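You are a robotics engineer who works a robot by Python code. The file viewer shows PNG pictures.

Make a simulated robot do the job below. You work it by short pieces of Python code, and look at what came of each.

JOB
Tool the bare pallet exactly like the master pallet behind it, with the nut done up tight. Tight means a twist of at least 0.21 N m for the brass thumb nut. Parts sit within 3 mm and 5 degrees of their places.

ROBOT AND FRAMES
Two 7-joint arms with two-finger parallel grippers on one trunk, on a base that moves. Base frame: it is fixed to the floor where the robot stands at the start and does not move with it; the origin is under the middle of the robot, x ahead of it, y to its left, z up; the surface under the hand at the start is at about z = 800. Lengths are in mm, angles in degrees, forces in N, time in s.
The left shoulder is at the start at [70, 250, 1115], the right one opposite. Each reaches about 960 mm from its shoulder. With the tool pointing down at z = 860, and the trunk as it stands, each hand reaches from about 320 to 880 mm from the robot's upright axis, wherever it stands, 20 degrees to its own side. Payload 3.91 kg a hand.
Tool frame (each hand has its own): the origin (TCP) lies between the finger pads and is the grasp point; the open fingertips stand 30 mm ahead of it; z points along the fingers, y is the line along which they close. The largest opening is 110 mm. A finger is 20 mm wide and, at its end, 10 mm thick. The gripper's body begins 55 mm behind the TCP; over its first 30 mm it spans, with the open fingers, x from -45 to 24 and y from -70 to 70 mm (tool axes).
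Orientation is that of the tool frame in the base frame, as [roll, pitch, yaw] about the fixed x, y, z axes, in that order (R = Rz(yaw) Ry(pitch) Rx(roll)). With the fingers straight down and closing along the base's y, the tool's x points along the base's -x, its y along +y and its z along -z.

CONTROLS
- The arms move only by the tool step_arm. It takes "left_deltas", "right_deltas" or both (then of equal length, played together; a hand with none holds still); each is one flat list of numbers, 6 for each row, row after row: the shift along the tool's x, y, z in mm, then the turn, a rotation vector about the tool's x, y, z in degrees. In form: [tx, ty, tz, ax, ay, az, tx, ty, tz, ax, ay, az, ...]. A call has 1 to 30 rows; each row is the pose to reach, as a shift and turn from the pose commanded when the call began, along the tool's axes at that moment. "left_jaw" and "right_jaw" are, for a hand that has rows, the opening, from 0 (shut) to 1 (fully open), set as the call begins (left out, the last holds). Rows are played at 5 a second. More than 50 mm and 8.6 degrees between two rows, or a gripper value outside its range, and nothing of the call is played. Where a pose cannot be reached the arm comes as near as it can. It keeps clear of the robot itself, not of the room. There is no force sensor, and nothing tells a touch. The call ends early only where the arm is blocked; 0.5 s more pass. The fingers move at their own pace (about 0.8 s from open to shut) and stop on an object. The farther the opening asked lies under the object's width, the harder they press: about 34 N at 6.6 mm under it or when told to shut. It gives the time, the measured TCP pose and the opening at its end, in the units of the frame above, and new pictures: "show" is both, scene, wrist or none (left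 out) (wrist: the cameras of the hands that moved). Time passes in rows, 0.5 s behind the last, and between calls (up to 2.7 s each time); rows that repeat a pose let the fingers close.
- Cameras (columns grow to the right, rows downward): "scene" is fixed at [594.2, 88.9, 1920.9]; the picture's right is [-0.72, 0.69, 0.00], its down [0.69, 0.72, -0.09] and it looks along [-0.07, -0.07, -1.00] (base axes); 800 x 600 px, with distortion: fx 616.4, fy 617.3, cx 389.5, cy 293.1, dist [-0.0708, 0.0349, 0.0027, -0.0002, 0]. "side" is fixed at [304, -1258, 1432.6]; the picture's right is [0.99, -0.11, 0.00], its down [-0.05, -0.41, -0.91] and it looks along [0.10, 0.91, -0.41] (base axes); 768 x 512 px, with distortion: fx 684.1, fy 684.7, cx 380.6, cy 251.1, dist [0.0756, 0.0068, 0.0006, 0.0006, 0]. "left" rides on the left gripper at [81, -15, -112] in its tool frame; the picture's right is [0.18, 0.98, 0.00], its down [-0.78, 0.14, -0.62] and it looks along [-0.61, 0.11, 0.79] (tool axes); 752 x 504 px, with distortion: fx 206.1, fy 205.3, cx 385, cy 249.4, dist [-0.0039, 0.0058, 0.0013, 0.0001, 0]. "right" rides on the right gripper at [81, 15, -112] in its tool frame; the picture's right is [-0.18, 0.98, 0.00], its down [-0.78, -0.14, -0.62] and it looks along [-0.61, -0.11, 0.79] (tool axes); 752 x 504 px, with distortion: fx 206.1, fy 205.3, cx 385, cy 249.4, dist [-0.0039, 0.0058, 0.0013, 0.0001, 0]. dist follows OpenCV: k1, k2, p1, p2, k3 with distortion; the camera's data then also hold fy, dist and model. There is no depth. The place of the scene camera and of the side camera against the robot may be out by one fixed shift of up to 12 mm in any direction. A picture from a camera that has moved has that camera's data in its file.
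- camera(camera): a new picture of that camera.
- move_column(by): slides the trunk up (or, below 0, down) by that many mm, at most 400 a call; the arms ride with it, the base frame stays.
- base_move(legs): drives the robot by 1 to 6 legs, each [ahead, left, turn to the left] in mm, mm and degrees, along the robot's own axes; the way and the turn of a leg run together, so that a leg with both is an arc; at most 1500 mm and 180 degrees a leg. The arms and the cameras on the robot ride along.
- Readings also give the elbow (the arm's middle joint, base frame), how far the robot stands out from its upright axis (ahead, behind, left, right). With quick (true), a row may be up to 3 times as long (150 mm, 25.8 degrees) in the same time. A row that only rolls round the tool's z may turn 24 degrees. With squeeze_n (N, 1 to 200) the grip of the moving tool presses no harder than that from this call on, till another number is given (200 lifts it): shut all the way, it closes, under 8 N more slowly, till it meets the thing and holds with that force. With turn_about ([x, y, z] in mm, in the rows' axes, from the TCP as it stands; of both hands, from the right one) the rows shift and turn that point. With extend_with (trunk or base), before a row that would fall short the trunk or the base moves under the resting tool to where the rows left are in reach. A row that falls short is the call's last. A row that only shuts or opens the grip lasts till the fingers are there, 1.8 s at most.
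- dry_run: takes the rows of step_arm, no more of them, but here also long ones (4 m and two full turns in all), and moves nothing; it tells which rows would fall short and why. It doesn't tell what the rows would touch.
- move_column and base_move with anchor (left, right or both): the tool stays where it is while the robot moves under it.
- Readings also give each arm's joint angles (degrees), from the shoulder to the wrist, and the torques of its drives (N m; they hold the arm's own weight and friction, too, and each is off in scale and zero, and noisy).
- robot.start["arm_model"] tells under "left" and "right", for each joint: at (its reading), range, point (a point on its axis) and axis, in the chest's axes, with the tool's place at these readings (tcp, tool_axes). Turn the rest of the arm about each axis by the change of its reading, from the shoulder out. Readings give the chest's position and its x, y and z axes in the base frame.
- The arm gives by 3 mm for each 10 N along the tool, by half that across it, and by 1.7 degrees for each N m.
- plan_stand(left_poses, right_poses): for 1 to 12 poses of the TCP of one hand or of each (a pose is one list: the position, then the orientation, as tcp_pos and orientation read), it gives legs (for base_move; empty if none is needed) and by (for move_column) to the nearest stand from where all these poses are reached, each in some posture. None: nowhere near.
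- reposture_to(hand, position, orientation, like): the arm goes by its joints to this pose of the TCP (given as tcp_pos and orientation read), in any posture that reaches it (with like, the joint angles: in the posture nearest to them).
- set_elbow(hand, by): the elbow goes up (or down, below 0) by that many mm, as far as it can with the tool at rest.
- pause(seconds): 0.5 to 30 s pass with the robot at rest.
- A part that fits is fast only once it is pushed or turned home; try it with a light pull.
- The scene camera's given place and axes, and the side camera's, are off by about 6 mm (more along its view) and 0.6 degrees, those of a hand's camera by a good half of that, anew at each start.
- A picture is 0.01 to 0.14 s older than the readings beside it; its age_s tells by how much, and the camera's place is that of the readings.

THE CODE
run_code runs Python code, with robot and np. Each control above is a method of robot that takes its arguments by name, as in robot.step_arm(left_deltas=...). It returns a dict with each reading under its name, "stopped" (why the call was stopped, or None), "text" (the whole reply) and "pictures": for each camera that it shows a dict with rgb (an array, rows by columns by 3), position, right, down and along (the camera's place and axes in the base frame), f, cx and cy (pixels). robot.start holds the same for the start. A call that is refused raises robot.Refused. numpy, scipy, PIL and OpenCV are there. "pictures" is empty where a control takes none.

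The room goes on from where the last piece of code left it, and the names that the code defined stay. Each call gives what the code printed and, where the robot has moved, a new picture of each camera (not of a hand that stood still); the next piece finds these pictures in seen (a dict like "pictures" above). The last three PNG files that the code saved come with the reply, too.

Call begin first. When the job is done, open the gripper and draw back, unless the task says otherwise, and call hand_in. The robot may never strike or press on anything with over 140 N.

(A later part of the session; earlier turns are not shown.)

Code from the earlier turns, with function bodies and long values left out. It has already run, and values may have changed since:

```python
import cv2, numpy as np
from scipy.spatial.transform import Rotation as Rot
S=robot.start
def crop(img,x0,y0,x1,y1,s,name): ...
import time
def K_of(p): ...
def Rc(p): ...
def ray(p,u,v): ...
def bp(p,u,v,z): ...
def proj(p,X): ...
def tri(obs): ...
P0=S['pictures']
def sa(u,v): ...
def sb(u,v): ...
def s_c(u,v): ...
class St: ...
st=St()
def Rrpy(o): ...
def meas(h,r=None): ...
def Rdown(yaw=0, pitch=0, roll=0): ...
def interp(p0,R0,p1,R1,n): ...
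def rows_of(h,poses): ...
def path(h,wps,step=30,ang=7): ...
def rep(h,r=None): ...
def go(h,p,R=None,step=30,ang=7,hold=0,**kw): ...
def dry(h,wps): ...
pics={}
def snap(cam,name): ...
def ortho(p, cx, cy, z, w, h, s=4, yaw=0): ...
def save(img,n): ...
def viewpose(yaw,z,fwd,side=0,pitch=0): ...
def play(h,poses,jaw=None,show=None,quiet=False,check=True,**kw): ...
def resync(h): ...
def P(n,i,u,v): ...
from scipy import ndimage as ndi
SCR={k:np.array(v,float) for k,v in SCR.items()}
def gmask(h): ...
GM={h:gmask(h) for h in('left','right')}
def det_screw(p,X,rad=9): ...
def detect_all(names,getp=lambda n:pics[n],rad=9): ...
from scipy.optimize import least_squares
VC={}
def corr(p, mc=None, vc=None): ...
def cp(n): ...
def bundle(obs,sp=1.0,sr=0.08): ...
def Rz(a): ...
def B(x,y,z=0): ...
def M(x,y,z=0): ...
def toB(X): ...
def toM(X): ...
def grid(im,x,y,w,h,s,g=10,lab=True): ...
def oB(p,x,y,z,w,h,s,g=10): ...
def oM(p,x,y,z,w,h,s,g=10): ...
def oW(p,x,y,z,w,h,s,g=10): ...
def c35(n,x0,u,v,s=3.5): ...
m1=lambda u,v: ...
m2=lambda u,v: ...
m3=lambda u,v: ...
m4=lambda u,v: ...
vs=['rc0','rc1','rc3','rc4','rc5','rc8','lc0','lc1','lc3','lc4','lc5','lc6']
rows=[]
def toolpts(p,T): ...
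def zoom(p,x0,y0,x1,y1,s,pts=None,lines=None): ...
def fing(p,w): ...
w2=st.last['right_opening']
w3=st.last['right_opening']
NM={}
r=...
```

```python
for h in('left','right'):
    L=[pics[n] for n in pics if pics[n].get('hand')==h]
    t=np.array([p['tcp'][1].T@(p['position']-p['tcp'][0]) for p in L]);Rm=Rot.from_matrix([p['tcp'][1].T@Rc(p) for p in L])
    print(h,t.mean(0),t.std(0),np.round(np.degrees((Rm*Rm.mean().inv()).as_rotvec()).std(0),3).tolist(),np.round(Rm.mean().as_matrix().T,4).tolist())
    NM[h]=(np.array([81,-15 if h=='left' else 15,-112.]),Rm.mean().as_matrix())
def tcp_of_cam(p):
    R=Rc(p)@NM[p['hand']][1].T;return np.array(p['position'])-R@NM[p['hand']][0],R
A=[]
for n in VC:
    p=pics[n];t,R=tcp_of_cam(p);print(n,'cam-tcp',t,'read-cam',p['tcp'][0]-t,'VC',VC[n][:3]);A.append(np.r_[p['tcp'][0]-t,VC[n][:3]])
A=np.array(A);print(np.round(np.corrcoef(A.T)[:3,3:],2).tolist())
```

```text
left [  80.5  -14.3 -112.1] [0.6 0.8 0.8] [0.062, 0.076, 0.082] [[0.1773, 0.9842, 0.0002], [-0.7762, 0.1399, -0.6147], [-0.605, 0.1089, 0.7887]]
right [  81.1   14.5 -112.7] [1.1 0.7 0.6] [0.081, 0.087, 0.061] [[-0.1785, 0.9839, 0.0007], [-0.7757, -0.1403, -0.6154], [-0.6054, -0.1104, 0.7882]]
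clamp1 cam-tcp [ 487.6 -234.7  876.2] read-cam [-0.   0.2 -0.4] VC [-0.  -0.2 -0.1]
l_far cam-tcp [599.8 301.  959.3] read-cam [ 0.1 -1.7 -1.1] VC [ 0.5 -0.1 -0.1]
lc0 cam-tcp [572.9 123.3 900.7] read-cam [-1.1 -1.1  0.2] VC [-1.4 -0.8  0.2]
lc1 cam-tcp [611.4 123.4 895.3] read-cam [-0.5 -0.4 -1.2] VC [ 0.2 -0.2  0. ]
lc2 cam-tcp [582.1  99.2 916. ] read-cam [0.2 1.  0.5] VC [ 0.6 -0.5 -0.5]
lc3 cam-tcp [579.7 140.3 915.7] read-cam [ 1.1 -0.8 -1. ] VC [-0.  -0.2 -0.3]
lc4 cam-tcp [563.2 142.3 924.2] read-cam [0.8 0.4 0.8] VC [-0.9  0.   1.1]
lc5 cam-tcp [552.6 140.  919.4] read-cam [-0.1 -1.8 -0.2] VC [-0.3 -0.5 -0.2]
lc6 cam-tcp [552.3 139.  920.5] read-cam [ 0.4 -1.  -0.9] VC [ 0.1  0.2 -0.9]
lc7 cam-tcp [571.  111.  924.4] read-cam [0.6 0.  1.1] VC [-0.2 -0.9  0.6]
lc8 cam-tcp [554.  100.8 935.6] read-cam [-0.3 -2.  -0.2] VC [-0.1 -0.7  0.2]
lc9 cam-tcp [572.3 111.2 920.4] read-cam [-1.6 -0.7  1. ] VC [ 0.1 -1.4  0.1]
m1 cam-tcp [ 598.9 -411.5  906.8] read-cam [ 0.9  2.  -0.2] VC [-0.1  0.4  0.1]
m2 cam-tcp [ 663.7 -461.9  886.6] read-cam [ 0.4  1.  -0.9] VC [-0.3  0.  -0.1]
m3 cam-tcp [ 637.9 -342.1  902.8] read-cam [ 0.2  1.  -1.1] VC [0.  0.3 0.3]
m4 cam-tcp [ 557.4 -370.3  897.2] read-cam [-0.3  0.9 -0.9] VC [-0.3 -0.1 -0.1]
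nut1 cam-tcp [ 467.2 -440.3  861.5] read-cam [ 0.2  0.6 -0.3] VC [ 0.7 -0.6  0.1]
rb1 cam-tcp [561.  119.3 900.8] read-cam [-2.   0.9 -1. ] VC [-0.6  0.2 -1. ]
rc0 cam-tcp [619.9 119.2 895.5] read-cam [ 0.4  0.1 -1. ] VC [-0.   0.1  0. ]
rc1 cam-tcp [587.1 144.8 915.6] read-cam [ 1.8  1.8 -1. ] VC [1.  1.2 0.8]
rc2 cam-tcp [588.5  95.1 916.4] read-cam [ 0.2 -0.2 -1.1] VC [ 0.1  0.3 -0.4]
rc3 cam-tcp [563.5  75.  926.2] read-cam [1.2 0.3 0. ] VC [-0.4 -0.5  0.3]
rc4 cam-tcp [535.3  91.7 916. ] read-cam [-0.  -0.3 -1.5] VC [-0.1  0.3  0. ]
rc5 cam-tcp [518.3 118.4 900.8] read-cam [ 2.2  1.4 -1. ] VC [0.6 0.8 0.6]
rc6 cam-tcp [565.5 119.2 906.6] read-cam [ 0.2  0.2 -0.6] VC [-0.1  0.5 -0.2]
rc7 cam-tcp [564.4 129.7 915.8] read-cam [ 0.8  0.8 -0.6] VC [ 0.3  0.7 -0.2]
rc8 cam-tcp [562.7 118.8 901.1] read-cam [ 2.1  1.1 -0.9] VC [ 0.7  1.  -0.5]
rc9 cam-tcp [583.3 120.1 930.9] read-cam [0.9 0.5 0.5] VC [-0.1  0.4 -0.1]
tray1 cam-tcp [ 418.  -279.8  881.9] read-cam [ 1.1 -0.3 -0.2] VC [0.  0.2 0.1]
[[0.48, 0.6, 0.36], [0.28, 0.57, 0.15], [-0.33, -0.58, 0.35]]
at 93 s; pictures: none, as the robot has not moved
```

```python
def avgpose(p):
    if p.get('avg'):return p
    t1,R1=tcp_of_cam(p);t2,R2=p['tcp'];t=(t1+t2)/2;R=Rot.from_matrix([R1,R2]).mean().as_matrix();q=dict(p)
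    q['raw']=(t1,t2);q['tcp']=(t,R);q['position']=t+R@NM[p['hand']][0];Rk=R@NM[p['hand']][1]
    q['right'],q['down'],q['along']=Rk[:,0],Rk[:,1],Rk[:,2];q['avg']=True;return q
for h in NM: # nominal axes from the noise-free directions
    sg=1 if h=='right' else -1
    Mx=np.array([[-0.1784*sg,0.984,0],[-0.7757,-0.1406*sg,-0.6152],[-0.6053,-0.1097*sg,0.7884]]).T;U,_,Vt=np.linalg.svd(Mx);NM[h]=(NM[h][0],U@Vt)
for n in pics:
    if 'hand' in pics[n]:pics[n]=avgpose(pics[n])
def snap(cam,name):
    r=robot.camera(camera=cam);p=dict(r['pictures'][cam])
    if cam in('left','right'):
        p['tcp']=meas(cam);p['hand']=cam;p['cmd']=st.cmd[cam];p['open']=st.last[cam+'_opening'];p=avgpose(p)
    pics[name]=p;VC.pop(name,None);return p
def Rc(p): return np.array([p['right'],p['down'],p['along']],float).T if p.get('avg') else (lambda U,s,Vt:U@Vt)(*np.linalg.svd(np.array([p['right'],p['down'],p['along']],float).T))
def proj(p,X):
    Xc=(np.atleast_2d(np.array(X,float))-p['position'])@Rc(p);x=Xc[:,0]/Xc[:,2];y=Xc[:,1]/Xc[:,2]
    k1,k2,p1,p2,k3=p['dist'];r2=x*x+y*y;d=1+k1*r2+k2*r2*r2
    return np.stack([p['f']*(x*d+2*p1*x*y+p2*(r2+2*x*x))+p['cx'],p['fy']*(y*d+p1*(r2+2*y*y)+2*p2*x*y)+p['cy']],1)
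SCR['M1']=M(70,105,0)
names=[n for n in pics if 'hand' in pics[n]]
obs=detect_all(names,cp,5)
obs=[o for o in obs if not(o[0] in('tray2','tray3','tray4') and False)]
print(len(obs));t=time.time();bundle(obs,0.5,0.05);print(time.time()-t)
```

```text
92
rms px 0.0858439691507771
left [-2.71, 3.53, 0.83, -0.03, 0.17, -0.04] [0.36, 0.71, 0.69, 0.11, 0.06, 0.05]
right [1.76, 0.07, 2.68, -0.17, -0.28, 0.14] [0.25, 0.63, 0.64, 0.09, 0.04, 0.04]
B1 [485.3  17.2 822.3]
B2 [501.3 226.7 822.3]
B3 [624.9   6.5 822.3]
B4 [640.9 216.  822.2]
F1 [ 391.2 -160.4  822.3]
F2 [405.4 -21.  822.3]
F3 [614.3 -42.5 822.3]
F4 [ 600.  -181.9  822.4]
M1 [ 495.2 -517.7  822.3]
M2 [ 635.  -523.6  822.3]
M3 [ 643.3 -313.7  822.3]
M4 [ 503.6 -307.9  822.3]
clamp1 [0.27, -0.64, -0.25, -0.01, -0.0, -0.01] 2
l_far [0.31, 0.24, 0.0, -0.0, -0.01, -0.0] 3
lc0 [-1.05, -0.42, 0.06, -0.0, 0.02, -0.0] 4
lc1 [0.27, -0.31, 0.49, -0.01, -0.0, 0.0] 3
lc2 [0.24, -0.8, -0.59, -0.0, -0.01, -0.01] 4
lc3 [-0.39, -0.13, 0.06, -0.01, 0.01, 0.02] 3
lc4 [-1.0, -0.58, 0.7, -0.01, 0.02, 0.01] 2
lc5 [0.13, 0.23, -0.07, 0.01, -0.0, -0.01] 4
lc6 [0.34, 0.53, -0.38, 0.02, -0.02, -0.0] 4
lc7 [0.05, -1.03, 0.06, -0.02, 0.0, 0.02] 3
lc8 [0.05, 0.15, 0.07, 0.01, 0.0, -0.01] 3
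lc9 [0.43, -0.68, -0.28, -0.0, -0.01, -0.01] 3
m1 [-0.2, -0.14, -0.12, -0.01, 0.0, 0.0] 3
m2 [-0.33, 0.09, -0.17, -0.0, 0.0, 0.01] 2
m3 [0.13, 0.28, -0.02, 0.01, -0.01, -0.01] 4
m4 [-0.09, -0.19, 0.15, -0.01, 0.01, -0.01] 3
nut1 [0.45, -0.42, 0.01, -0.0, -0.0, -0.01] 1
rb1 [0.54, -0.1, -0.75, -0.0, -0.01, 0.0] 2
rc0 [-0.22, 0.2, 0.13, 0.0, 0.01, 0.0] 3
rc1 [0.09, 0.44, 0.8, -0.0, -0.0, 0.01] 4
rc2 [0.34, 0.35, -0.22, 0.01, -0.01, 0.04] 4
rc3 [-0.57, -0.41, 0.13, -0.01, 0.01, -0.0] 2
rc4 [-0.0, 0.27, 0.25, 0.0, -0.0, -0.02] 4
rc5 [-0.09, 0.37, 0.19, 0.01, -0.0, 0.01] 1
rc6 [-0.17, 0.15, -0.22, 0.01, 0.0, -0.0] 3
rc7 [0.32, 0.13, -0.15, -0.0, -0.01, -0.01] 1
rc8 [-0.16, 0.61, -0.31, 0.01, -0.0, 0.0] 2
rc9 [-0.39, 0.26, -0.52, 0.03, 0.01, -0.04] 4
tray1 [-0.05, -0.0, -0.1, -0.01, 0.0, -0.01] 2
tray2 [0.0, 0.15, 0.42, 0.02, -0.0, 0.0] 3
tray3 [-0.06, 0.31, -0.13, 0.0, 0.0, -0.01] 3
tray4 [0.4, 0.31, 0.26, 0.0, -0.01, 0.01] 1
tray5 [-0.09, 0.19, 0.64, 0.03, -0.0, 0.02] 2
23.869997024536133
at 93 s; pictures: a.png
```

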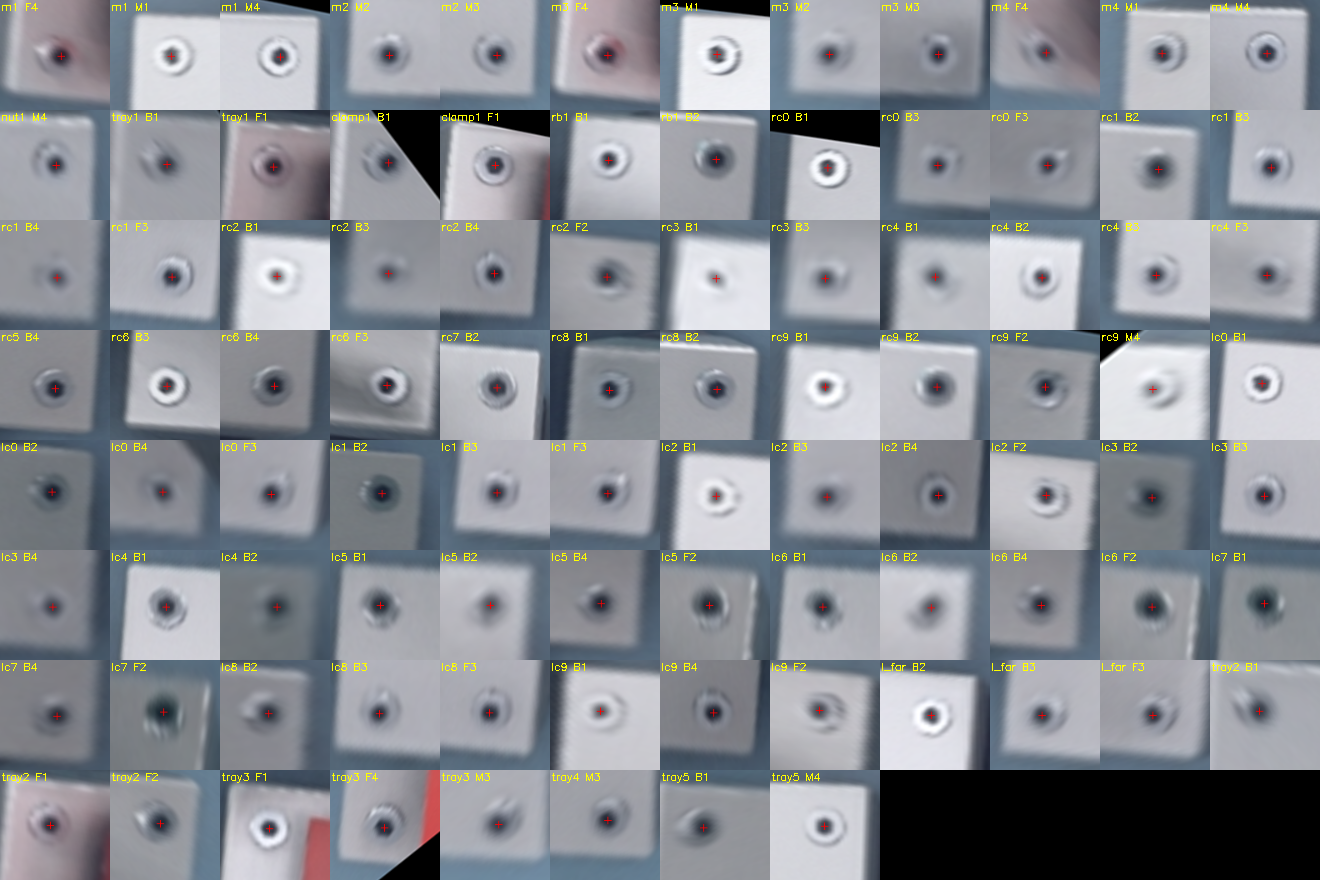

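```python
ZP=822.1
BC=np.mean([SCR['B%d'%i] for i in(1,2,3,4)],0);BC[2]=ZP
d=(SCR['B2']-SCR['B1'])+(SCR['B4']-SCR['B3']);BY=np.degrees(np.arctan2(-d[0],d[1]))
MCn=np.mean([SCR['M%d'%i] for i in(1,2,3,4)],0);MCn[2]=ZP;d=SCR['M3']-SCR['M2']+SCR['M4']-SCR['M1'];MY=np.degrees(np.arctan2(-d[0],d[1]))+180
print(BC,BY,MCn,MY)
def fmask(p):
    # gripper body and fingers at this picture's opening
    h=p['hand'];m=np.zeros((504,752),np.uint8);w=p.get('open',110)
    pts=[(150,504),(150,440),(210,340),(235,293),(540,257),(560,268),(562,315),(645,420),(645,504)] if h=='right' else [(145,504),(145,400),(205,295),(202,280),(228,246),(545,288),(565,335),(625,425),(625,504)]
    cv2.fillPoly(m,[np.array(pts,np.int32)],1);q=corr(p)
    for sg in(-1,1):
        for (t,z0,z1) in[(10,0,30),(17,-60,8)]:
            T=[[x,sg*(w/2+y),z] for x in(-10,10) for y in(0,t) for z in(z0,z1)]
            cv2.fillConvexPoly(m,cv2.convexHull(np.round(proj(q,toolpts(p,T))).astype('i4')),1)
    return cv2.dilate(m,np.ones((5,5),np.uint8))
def seg(a,b,n=None,trim=1.5):
    a=np.array(a,float);b=np.array(b,float);L=np.linalg.norm(b-a);n=n or 12;t=np.linspace(trim/L,1-trim/L,n)[:,None]
    return a+(b-a)*t,np.tile((b-a)/L,(n,1))
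def circ(c,r,a0=0,a1=360,n=36):
    a=np.radians(np.linspace(a0,a1,n,endpoint=(a1-a0)<360));return np.array(c)+r*np.stack([np.cos(a),np.sin(a),0*a],1),np.stack([-np.sin(a),np.cos(a),0*a],1)
def cat(L): return np.vstack([l[0] for l in L]),np.vstack([l[1] for l in L])
def edges(p,X,T,sr=3,mask=None,thr=4):
    u=proj(p,X);t=proj(p,X+T*.5)-u;t/=np.linalg.norm(t,axis=1)[:,None]+1e-9;nn=np.stack([-t[:,1],t[:,0]],1)
    s=np.arange(-sr-1,sr+1.01,.25);img=p['rgb'].astype('f4');prof=0
    for k in(-1,0,1):
        G=u[:,None]+nn[:,None]*s[None,:,None]+t[:,None]*k*.7
        prof=prof+cv2.remap(img,G[...,0].astype('f4'),G[...,1].astype('f4'),cv2.INTER_CUBIC)/3
    g=np.linalg.norm(ndi.gaussian_filter1d(prof,2,axis=1,order=1,mode='nearest'),axis=2)*4
    gw=g*np.exp(-.5*(s/(sr*1.2))**2);pk=np.zeros_like(g,bool);pk[:,4:-4]=(g[:,4:-4]>=g[:,3:-5])&(g[:,4:-4]>g[:,5:-3]);gw=gw*pk
    i=np.clip(gw.argmax(1),1,len(s)-2);r=np.arange(len(u));a,b,c=g[r,i-1],g[r,i],g[r,i+1]
    off=s[i]+.25*np.clip(.5*(a-c)/(a-2*b+c-1e-9),-1,1);ok=(gw.max(1)>thr)
    H,W=img.shape[:2];ok&=(u[:,0]>4)&(u[:,0]<W-5)&(u[:,1]>4)&(u[:,1]<H-5)
    if mask is not None:ok&=mask[np.clip(u[:,1].astype(int),0,H-1),np.clip(u[:,0].astype(int),0,W-1)]==0
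    return u+nn*off[:,None],nn,ok
def fit(views,model,x0,sig=None,srs=(5,3,2,1.5),verbose=True,usemask=True):
    x0=np.array(x0,float);x=x0.copy();masks=[fmask(p) if('hand' in p and usemask) else None for p in views]
    for sr in srs:
        E=[edges(p,*model(x,p),sr=sr,mask=m) for p,m in zip(views,masks)]
        def f(x):
            r=[(((proj(p,model(x,p)[0])-e[0])*e[1]).sum(1))[e[2]]/.3 for p,e in zip(views,E)]
            if sig is not None:r.append((x-x0)/np.array(sig,float))
            return np.concatenate(r)
        s=least_squares(f,x,loss='cauchy',f_scale=1.5,x_scale=1.,diff_step=None);x=s.x
    n=sum(e[2].sum() for e in E)
    if verbose:print('fit',np.round(x,2).tolist(),'n',n,'med px',round(float(np.median(np.abs(s.fun[:n]))*.3),2))
    return x
def show(views,model,x,name,size=400,pad=12,ncol=3):
    T=[]
    for p in views:
        X=model(x,p)[0];u=proj(p,X);c=(u.min(0)+u.max(0))/2;hw=(u.max(0)-u.min(0)).max()/2+pad;s=size/(2*hw)
        A=np.array([[s,0,size/2-s*c[0]],[0,s,size/2-s*c[1]]]);im=cv2.warpAffine(p['rgb'],A,(size,size),flags=cv2.INTER_CUBIC)
        for q in u*s+A[:,2]:cv2.circle(im,(int(q[0]*16),int(q[1]*16)),20,(0,255,0),-1,cv2.LINE_AA,4)
        T.append(im)
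    ncol=min(ncol,len(T))
    while len(T)%ncol:T.append(np.zeros_like(T[0]))
    im=np.vstack([np.hstack(T[i:i+ncol]) for i in range(0,len(T),ncol)])
    if name:save(im,name)
    return im
def cyl(x,p):
    # x: cx,cy,ztop,r,height : far half of the top rim, near half of the foot, both flanks
    d=p['position'][:2]-x[:2];a=np.degrees(np.arctan2(d[1],d[0]));D=np.linalg.norm(d);b=np.degrees(np.arccos(min(.99,x[3]/D)))
    L=[circ(x[:3],x[3],a+b,a+360-b,24),circ(x[:3]-[0,0,x[4]],x[3],a-b,a+b,14)]
    for sg in(-1,1):
        e=x[:3]+x[3]*np.array([np.cos(np.radians(a+sg*b)),np.sin(np.radians(a+sg*b)),0]);L.append(seg(e,e-[0,0,x[4]],3,1))
    return cat(L)
for n,w in[('tray2',49.4),('tray3',24.5),('tray4',0)]:pics[n]['open']=w
print(tri([(cp('tray1'),230+634/3.5,439/3.5),(cp('tray2'),390,156.5),(cp('tray4'),282,158),(cp('tray5'),395.5,253.5)]))
print(tri([(cp('tray1'),230+276/3.5,462/3.5),(cp('tray2'),298,164),(cp('tray4'),296,242)]))
print(tri([(cp('nut1'),250+340/3.5,575/3.5),(cp('tray2'),213,251),(cp('tray5'),628,167)]))
print(tri([(cp('clamp1'),250+502/3.5,612/3.5),(cp('tray3'),477,181),(cp('tray4'),397,90),(cp('tray5'),348,180)]))
```

```text
[563.1 116.6 822.1] -4.356076385400783 [ 569.3 -415.7  822.1] 177.72321109204864
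(array([ 364.3, -249.3,  813.9]), [array([-0.6,  0.3]), array([-0.8,  0. ]), array([ 0. , -0.7]), array([-0.5,  0.3])])
(array([ 352. , -317.6,  835.5]), [array([ 0.2, -1.1]), array([-0.2,  0.8]), array([ 0.1, -0.1])])
(array([ 425.5, -459.6,  817.8]), [array([-1.1, -0.3]), array([0.7, 0.6]), array([-1. ,  0.6])])
(array([ 461.8, -223.1,  824.1]), [array([-0.8, -0.1]), array([ 0. , -0.1]), array([ 0.1, -0.7]), array([-0.3,  0. ])])
at 93 s; pictures: none, as the robot has not moved
```

```python
V=[cp(n) for n in('tray1','tray2','tray4','tray5')]
xd=fit(V,cyl,[364.3,-249.3,813.9,13,9],[3,3,3,3,3],srs=(3,2,1.5));a=show(V,cyl,xd,None,300,ncol=4)
V=[cp(n) for n in('nut1','tray2','tray5','clamp1')]
xn=fit(V,cyl,[425.5,-459.6,817.8,14,16],[3,3,3,3,3],srs=(3,2,1.5));b=show(V,cyl,xn,None,300,ncol=4)
V=[cp(n) for n in('tray1','tray2','tray4')]
def pegm(x,p):
    X,T=cyl(x,p);k=np.r_[0:24,38:44];return X[k],T[k]
xp=fit(V,pegm,[352,-317.6,835.5,6,18],[3,3,3,3,.01],srs=(3,2,1.5));c=show(V+V[:1],pegm,xp,None,300,ncol=4)
def L3(x,pts):
    # x: cx,cy,z,yaw
    return np.array([x[0],x[1],x[2]])+np.array(pts,float)@Rz(x[3]).T
def rect(x,x0,x1,y0,y1,z=0,n=10):
    c=L3(x,[[x0,y0,z],[x1,y0,z],[x1,y1,z],[x0,y1,z]]);return [seg(c[i],c[(i+1)%4],n) for i in range(4)]
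def clampm(x,p): return cat(rect(x,-x[4],x[4],x[5],x[6])+[circ(x[:3],x[7],n=16)])
V=[cp(n) for n in('clamp1','tray3','tray4','tray5')]
xc=fit(V,clampm,[461.8,-223.1,824.1,-5,13,-26,23,4.5],[3]*8,srs=(3,2,1.5));d=show(V,clampm,xc,None,300,ncol=4)
save(np.vstack([a,b,c,d]),'a.png')
def traym(x,p): return cat(rect(x,-x[4],x[4],-x[5],x[5]))
save(np.vstack([oW(cp(n),360,-270,804,200,90,6) for n in('tray1','tray4')]),'b.png')
```

```text
code19:62: RuntimeWarning: invalid value encountered in arccos
  d=p['position'][:2]-x[:2];a=np.degrees(np.arctan2(d[1],d[0]));D=np.linalg.norm(d);b=np.degrees(np.arccos(min(.99,x[3]/D)))
fit [364.37, -249.44, 815.43, 11.68, 10.67] n 169 med px 0.15
fit [426.15, -458.9, 818.94, 13.71, 18.46] n 167 med px 0.34
fit [352.27, -317.35, 838.51, 5.84, 18.0] n 90 med px 0.15
fit [462.34, -223.19, 823.2, -6.14, 12.93, -26.67, 21.91, 4.36] n 198 med px 0.22
at 93 s; pictures: a.png, b.png
```

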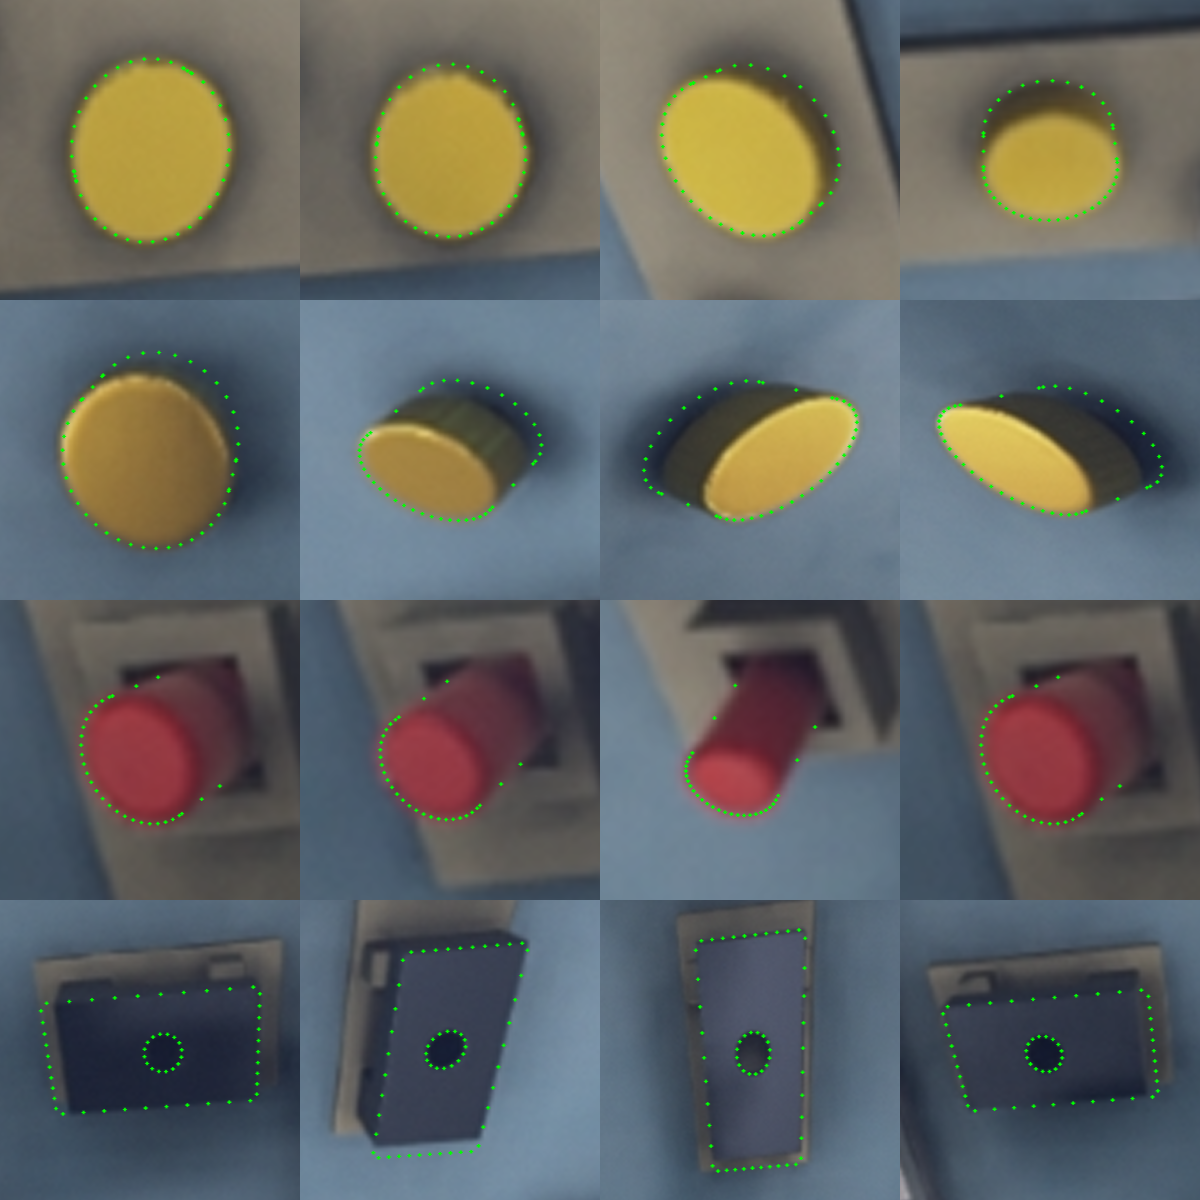

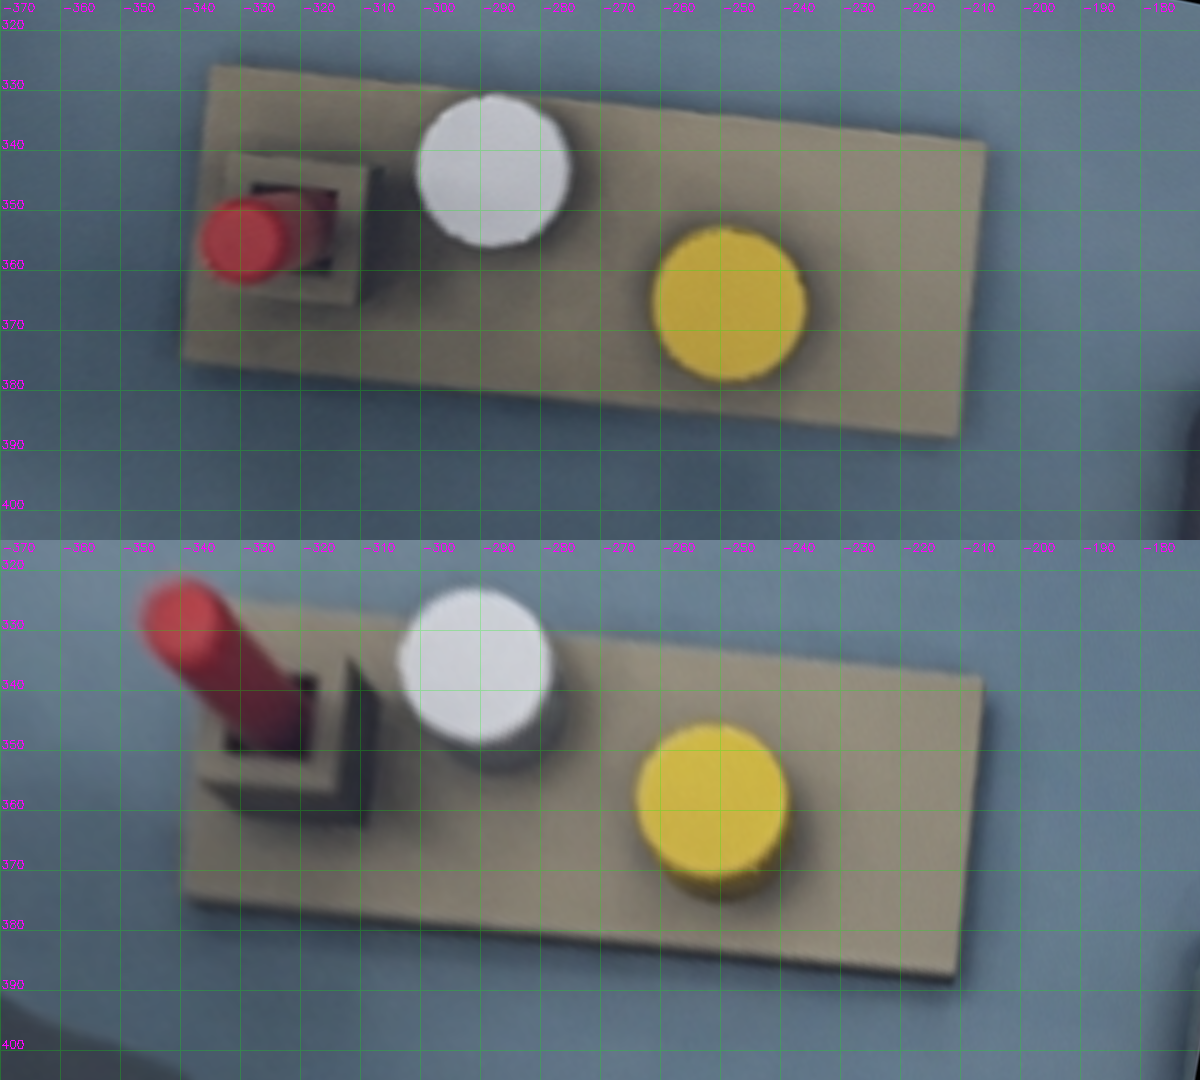

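```python
def localize(name,sp=0.6,sr=0.05,keys=None,verbose=True):
    p=pics[name];q=corr(p);m=fmask(p);O=[]
    for k,X in SCR.items():
        if keys and k[0] not in keys:continue
        old=GM[p['hand']];GM[p['hand']]=m
        try:d=det_screw(q,X,4)
        finally:GM[p['hand']]=old
        if d is not None:O.append((k,X,d[0]))
    if not O:print('no screws');VC[name]=np.zeros(6);return
    f=lambda v:np.r_[((proj(corr(p,None,v),[o[1] for o in O])-[o[2] for o in O])/.15).ravel(),v/np.array([sp]*3+[sr]*3)]
    s=least_squares(f,np.zeros(6),loss='soft_l1',f_scale=2);VC[name]=s.x
    if verbose:print('loc',[o[0] for o in O],np.round(s.x,2).tolist(),'res',np.round(np.abs(s.fun[:2*len(O)]*.15).max(),2))
def truepose(name):
    p=pics[name];v=VC.get(name,np.zeros(6));return p['tcp'][0]+v[:3],Rot.from_rotvec(np.radians(v[3:])).as_matrix()@p['tcp'][1]
def yaw_of(R): return np.degrees(np.arctan2(-R[0,1],R[1,1]))
def rel(h,d,dyaw=0,**kw):
    p,R=st.cmd[h];return go(h,p+np.array(d,float),Rz(dyaw)@R,**kw)
go('right',(400,-250,900),Rdown(-90),jaw=42,quiet=True)
go('right',(364.4,-249.4,885),Rdown(20),quiet=True)
go('right',(365.4,-249.4,855),Rdown(20),hold=3,step=15)
snap('right','d1');localize('d1');print(truepose('d1')[0])
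x=fit([cp('d1')],cyl,[364.4,-249.4,815.2,11.8,10],[3,3,.01,.01,.01],srs=(3,2,1.5));print(x[:3]-truepose('d1')[0])
save(np.hstack([show([cp('d1')],cyl,x,None,500,30),zoom(cp('d1'),320,150,460,250,5,lines=fing(cp('d1'),pics['d1']['open']))]),'a.png')
```

```text
right t 101.3 pos [ 364.8 -249.7  856.3] ori [180.0, 0.0, -160.1] err [-0.6 -0.3  1.3] [0.0, 0.0, -0.1] open 41.7 
   q [82.6, 64.4, -98.0, 140.3, -103.6, 83.2, -123.0] tau [12.8, 1.29, 6.76, 2.33, -0.09, -0.25, -0.17]  
loc ['F1'] [-0.24, -0.1, -0.25, -0.0, 0.0, 0.0] res 0.02
[ 363.9 -249.9  856.4]
fit [364.54, -249.54, 815.2, 11.8, 10.0] n 44 med px 0.13
[  0.7   0.4 -41.2]
at 101 s; pictures: scene, right, side, a.png
```

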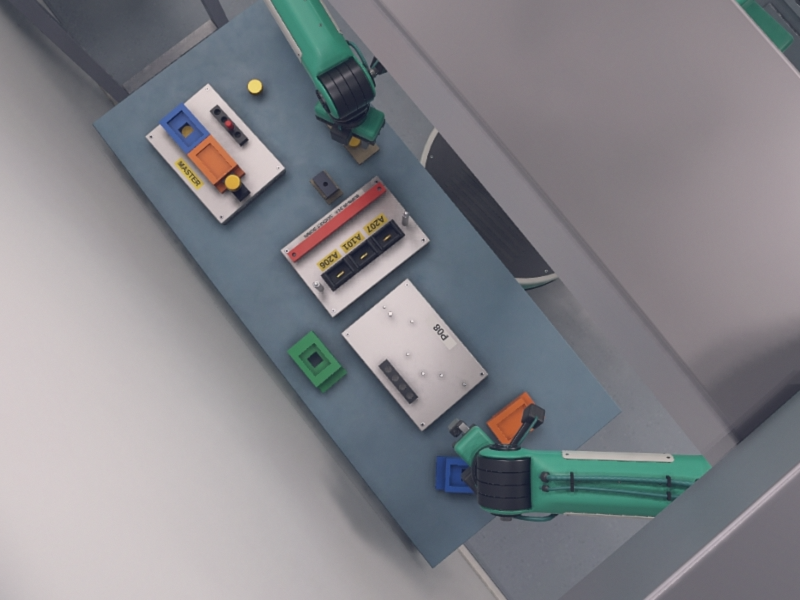

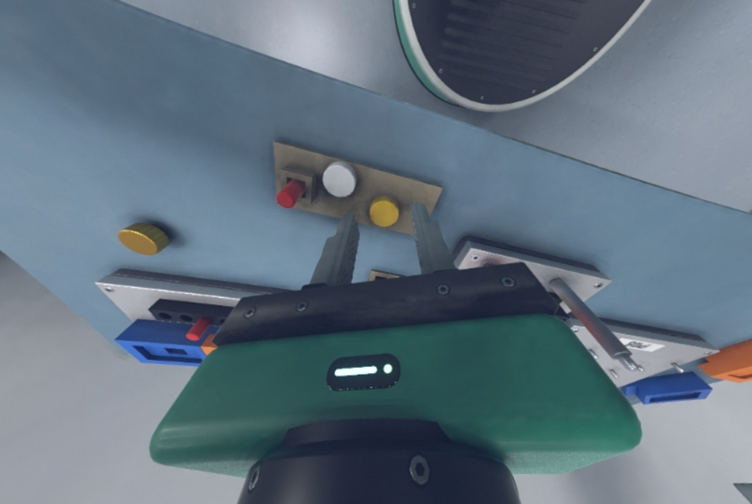

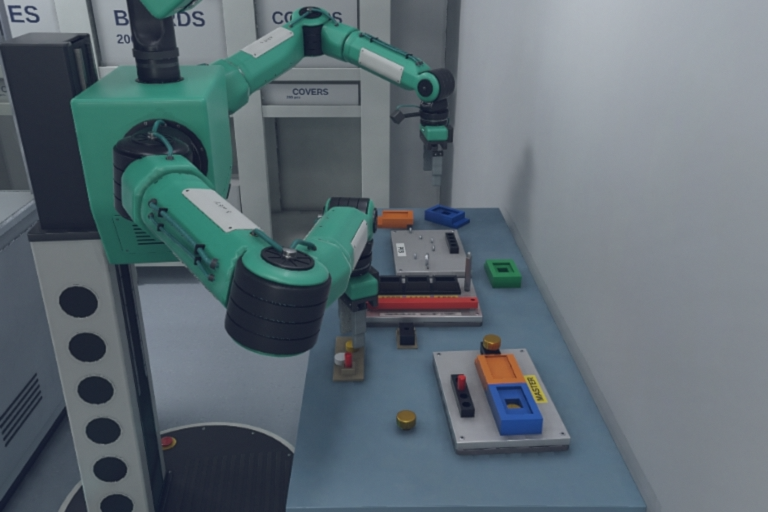

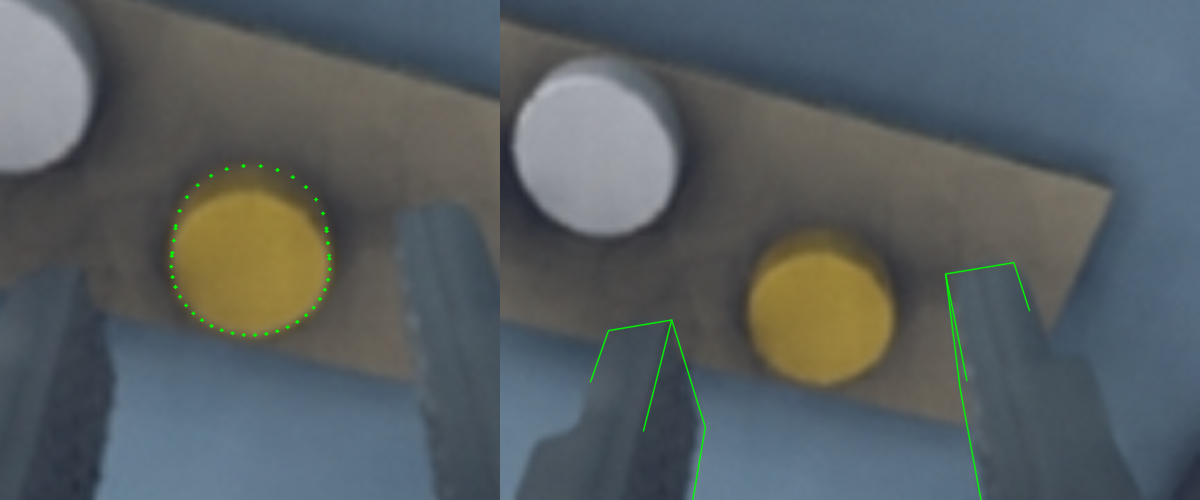

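```python
rel('right',[0.7,0.4,-19],step=6,hold=2)
snap('right','d2');localize('d2');print(truepose('d2')[0])
x=fit([cp('d2')],cyl,[364.4,-249.4,815.2,11.8,10],[3,3,.01,.01,.01],srs=(3,2,1.5));print(x[:3]-truepose('d2')[0]);a=show([cp('d2')],cyl,x,None,500,30)
rel('right',[0,0,0],jaw=0,squeeze_n=20,hold=6)
snap('right','d3');localize('d3');print(truepose('d3')[0])
x=fit([cp('d3')],cyl,x,[3,3,.01,.01,.01],srs=(3,2,1.5));t,R=truepose('d3');print(R.T@(x[:3]-t))
save(np.hstack([a,show([cp('d3')],cyl,x,None,500,30)]),'a.png')
```

```text
right t 102.6 pos [ 365.4 -248.9  837.8] ori [180.0, 0.0, -160.1] err [-0.7  0.1  1.8] [0.0, 0.0, -0.1] open 41.7 
   q [80.3, 63.9, -99.2, 139.3, -106.7, 81.7, -122.9] tau [12.56, 0.85, 6.59, 2.83, -0.09, -0.29, -0.15]  
no screws
[ 365.1 -249.3  837.8]
fit [365.35, -249.37, 815.2, 11.8, 10.0] n 44 med px 0.09
[  0.2  -0.  -22.6]
right t 105.0 pos [ 365.7 -248.4  837.9] ori [-180.0, -0.2, -160.1] err [-0.4  0.6  1.9] [-0.07, 0.19, -0.1] open 23.2 
   q [80.3, 63.7, -99.2, 139.2, -106.5, 81.8, -122.9] tau [12.32, 1.32, 6.74, 2.77, -0.12, -0.28, -0.16]  
no screws
[ 365.2 -248.6  838.2]
fit [365.56, -248.75, 815.2, 11.8, 10.0] n 20 med px 0.16
[-0.3 -0.2 23. ]
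at 105 s; pictures: scene, right, side, a.png
```

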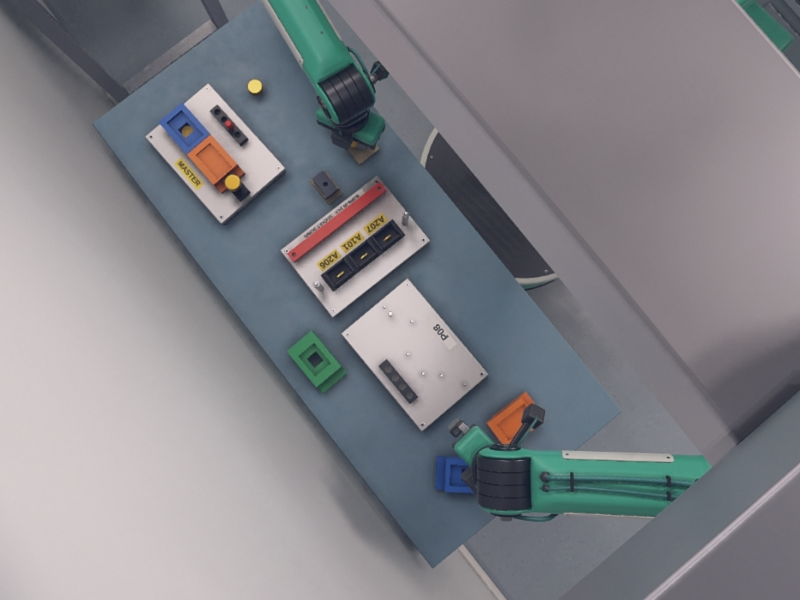

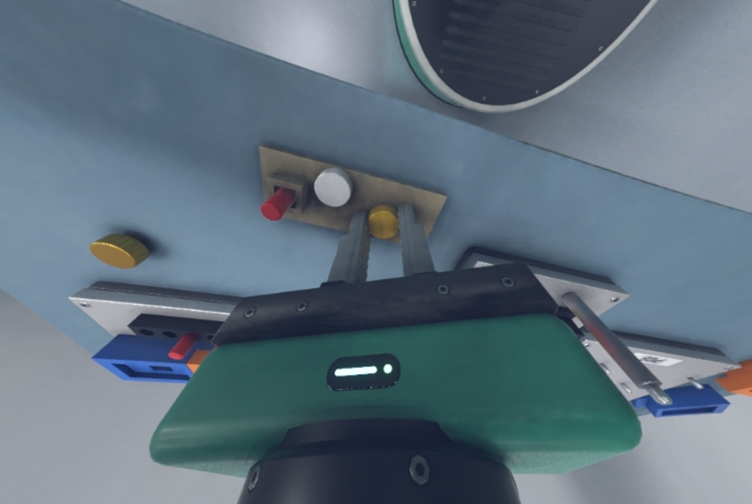

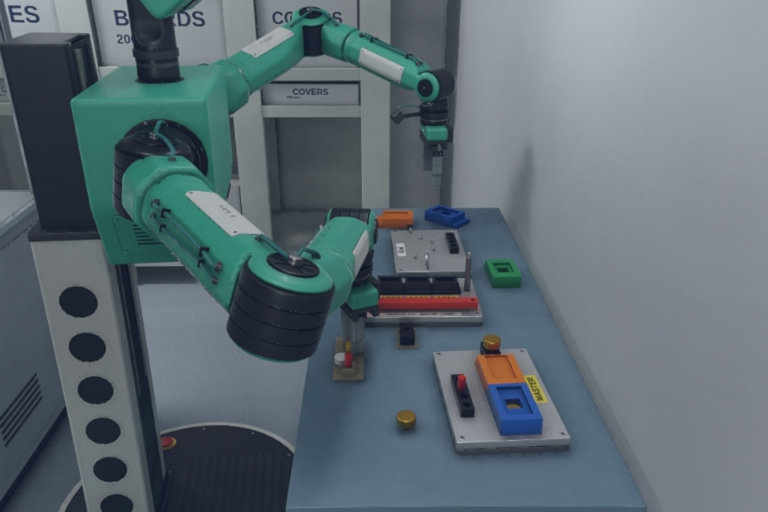

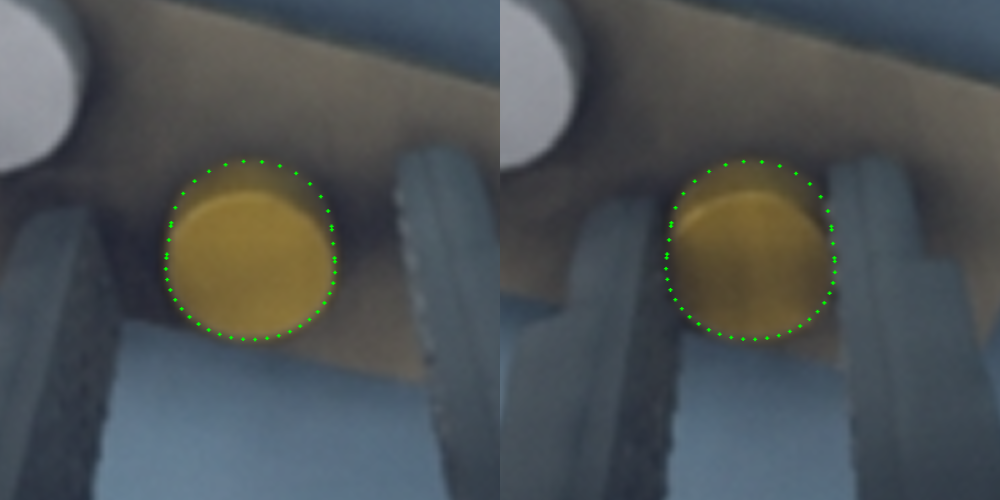

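```python
rel('right',[0,0,20],step=7,quiet=True)
go('right',(400,-230,965),Rdown(10),quiet=True)
T=B(-12,60,0)
go('right',(T[0],T[1],965),Rdown(BY),quiet=True)
go('right',(T[0],T[1],872),Rdown(BY),step=20,hold=3)
snap('right','d4');localize('d4');t,R=truepose('d4');print('tcp in B',toB(t))
x=fit([cp('d4')],cyl,np.r_[t+R@[-.3,-.2,23],11.8,10],[3,3,.01,.01,.01],srs=(3,2,1.5));print(R.T@(x[:3]-t),toB(x[:3]))
save(np.hstack([show([cp('d4')],cyl,x,None,600,30),oB(cp('d4'),-12,60,7,60,60,10)]),'a.png')
```

```text
right t 113.2 pos [555.7 176.6 872.3] ori [-179.8, 0.2, 175.8] err [ 0.  -0.7  0.3] [-0.21, -0.18, 0.16] open 22.8 
   q [87.4, -6.8, -95.1, 72.8, -91.5, 84.7, -95.9] tau [23.22, -0.31, 8.82, -0.27, -0.26, -0.33, -0.09]  
loc ['B1', 'B2'] [-0.39, 1.1, 0.24, 0.0, 0.0, -0.0] res 0.03
tcp in B [-13.   60.2  50.7]
fit [554.99, 177.48, 849.83, 11.8, 10.0] n 20 med px 0.13
[-0.2 -0.  23. ] [-12.7  60.1  27.7]
at 113 s; pictures: scene, right, side, a.png
```

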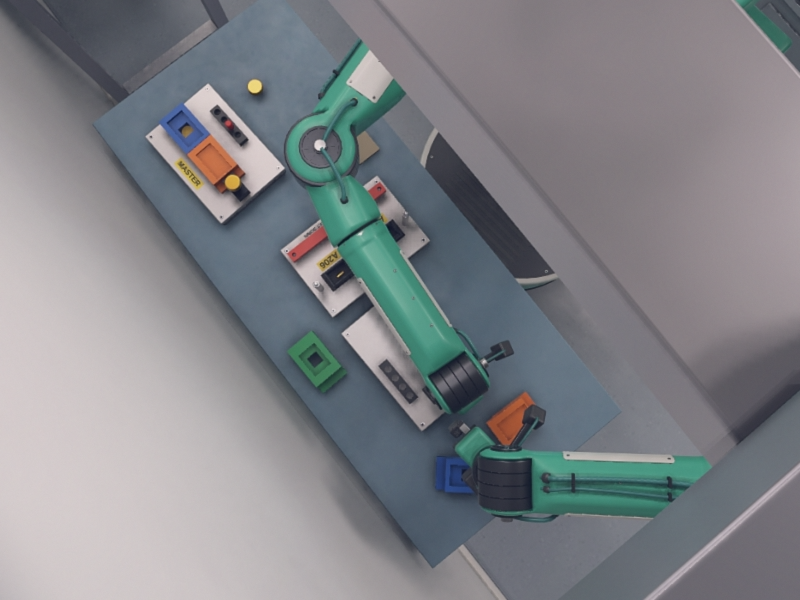

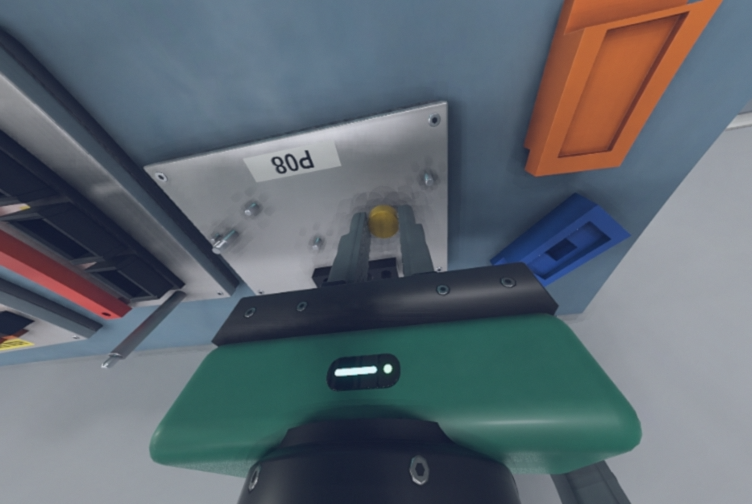

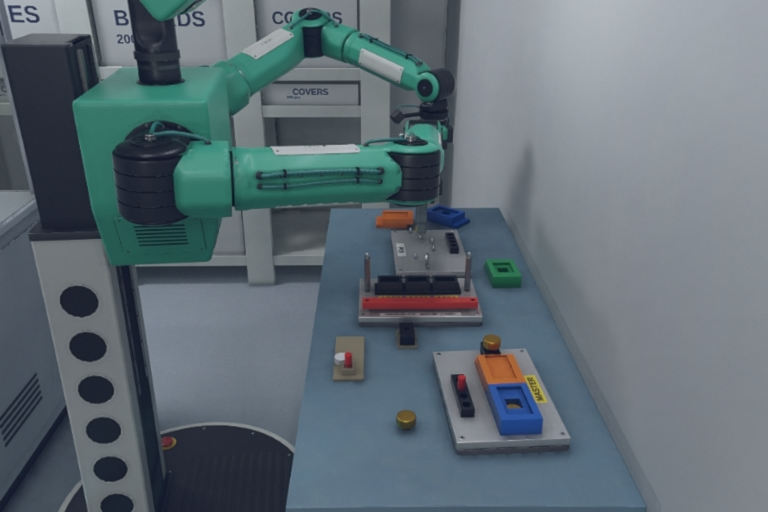

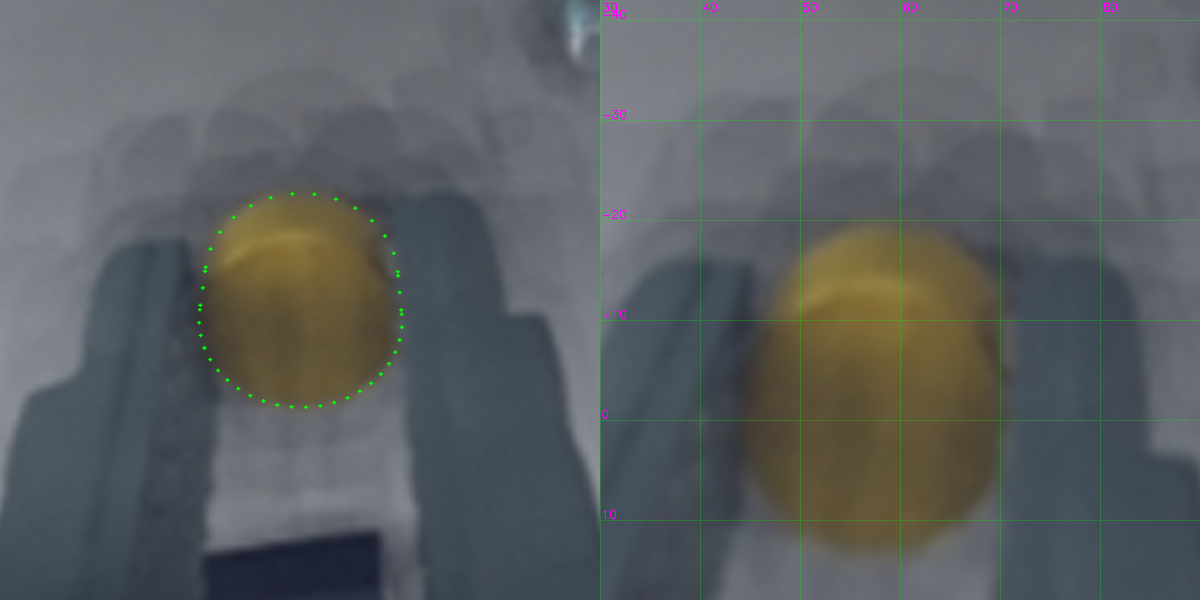

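```python
rep('left')
rel('left',[10,60,0],step=15,quiet=True)
go('left',(600,420,980),Rdown())
vs=['rb1','rc0','rc1','rc2','rc3','rc4','rc5','rc6','rc7','rc8','lc0','lc1','lc2','lc3','lc4','lc5','lc6','lc7','lc8','lc9']
VV=[cp(n) for n in vs]
def pinm(x,p):
    c=B(x[0],x[1],x[2]);X,T=cyl(np.r_[c,x[3],x[2]],p);d=p['position'][:2]-c[:2];a=np.degrees(np.arctan2(d[1],d[0]))
    L=[(X[24:38:2],T[24:38:2]),(X[38:],T[38:]),circ(c,x[3]-.5,a+130,a+230,5)];return cat(L)
PIN={};ims=[]
for k,x0 in {'stud':(-12,-83,26,4),'heel':(-12,-100,7,2.5),'o1':(-34,-48,11,3),'o2':(10,-8,11,3),'b1':(10,36,11,3),'b2':(-34,98,11,3),'disc':(-12,60,7,3)}.items():
    print(k,end=' ');PIN[k]=fit(VV,pinm,x0,[1,1,2,.5],srs=(1.5,1,1));ims.append(show([VV[i] for i in(1,2,6,9,11,14,15,18)],pinm,PIN[k],None,160,5,8))
save(np.vstack(ims),'a.png')
```

```text
left t 113.2 pos [599.7 301.2 958. ] ori [179.9, 0.0, 179.8] err [-0.3  1.2 -2. ] [0.1, -0.0, -0.2] open 110.0 
   q [117.4, 47.9, -123.4, 99.5, 105.9, -75.3, 44.1] tau [20.59, -5.28, 8.84, -3.02, -0.31, -0.48, -0.07]  
left t 116.2 pos [601.  419.4 979.4] ori [-180.0, 0.1, 179.8] err [ 1.  -0.6 -0.6] [-0.0, -0.1, -0.2] open 110.0 
   q [117.6, 59.4, -120.7, 94.2, 102.9, -82.5, 30.1] tau [18.51, -7.72, 9.0, -2.49, -0.32, -0.51, 0.02]  
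stud fit [-12.0, -82.9, 25.38, 3.79] n 310 med px 0.26
heel fit [-12.06, -99.98, 5.96, 2.51] n 285 med px 0.34
o1 fit [-33.82, -47.79, 10.33, 2.9] n 349 med px 0.26
o2 fit [9.91, -8.02, 10.96, 3.18] n 330 med px 0.3
b1 fit [10.93, 35.95, 10.15, 3.17] n 299 med px 0.3
b2 fit [-33.14, 97.95, 11.0, 3.09] n 236 med px 0.28
disc fit [-11.47, 59.79, 6.78, 2.92] n 314 med px 0.41
at 116 s; pictures: scene, left, side, a.png
```

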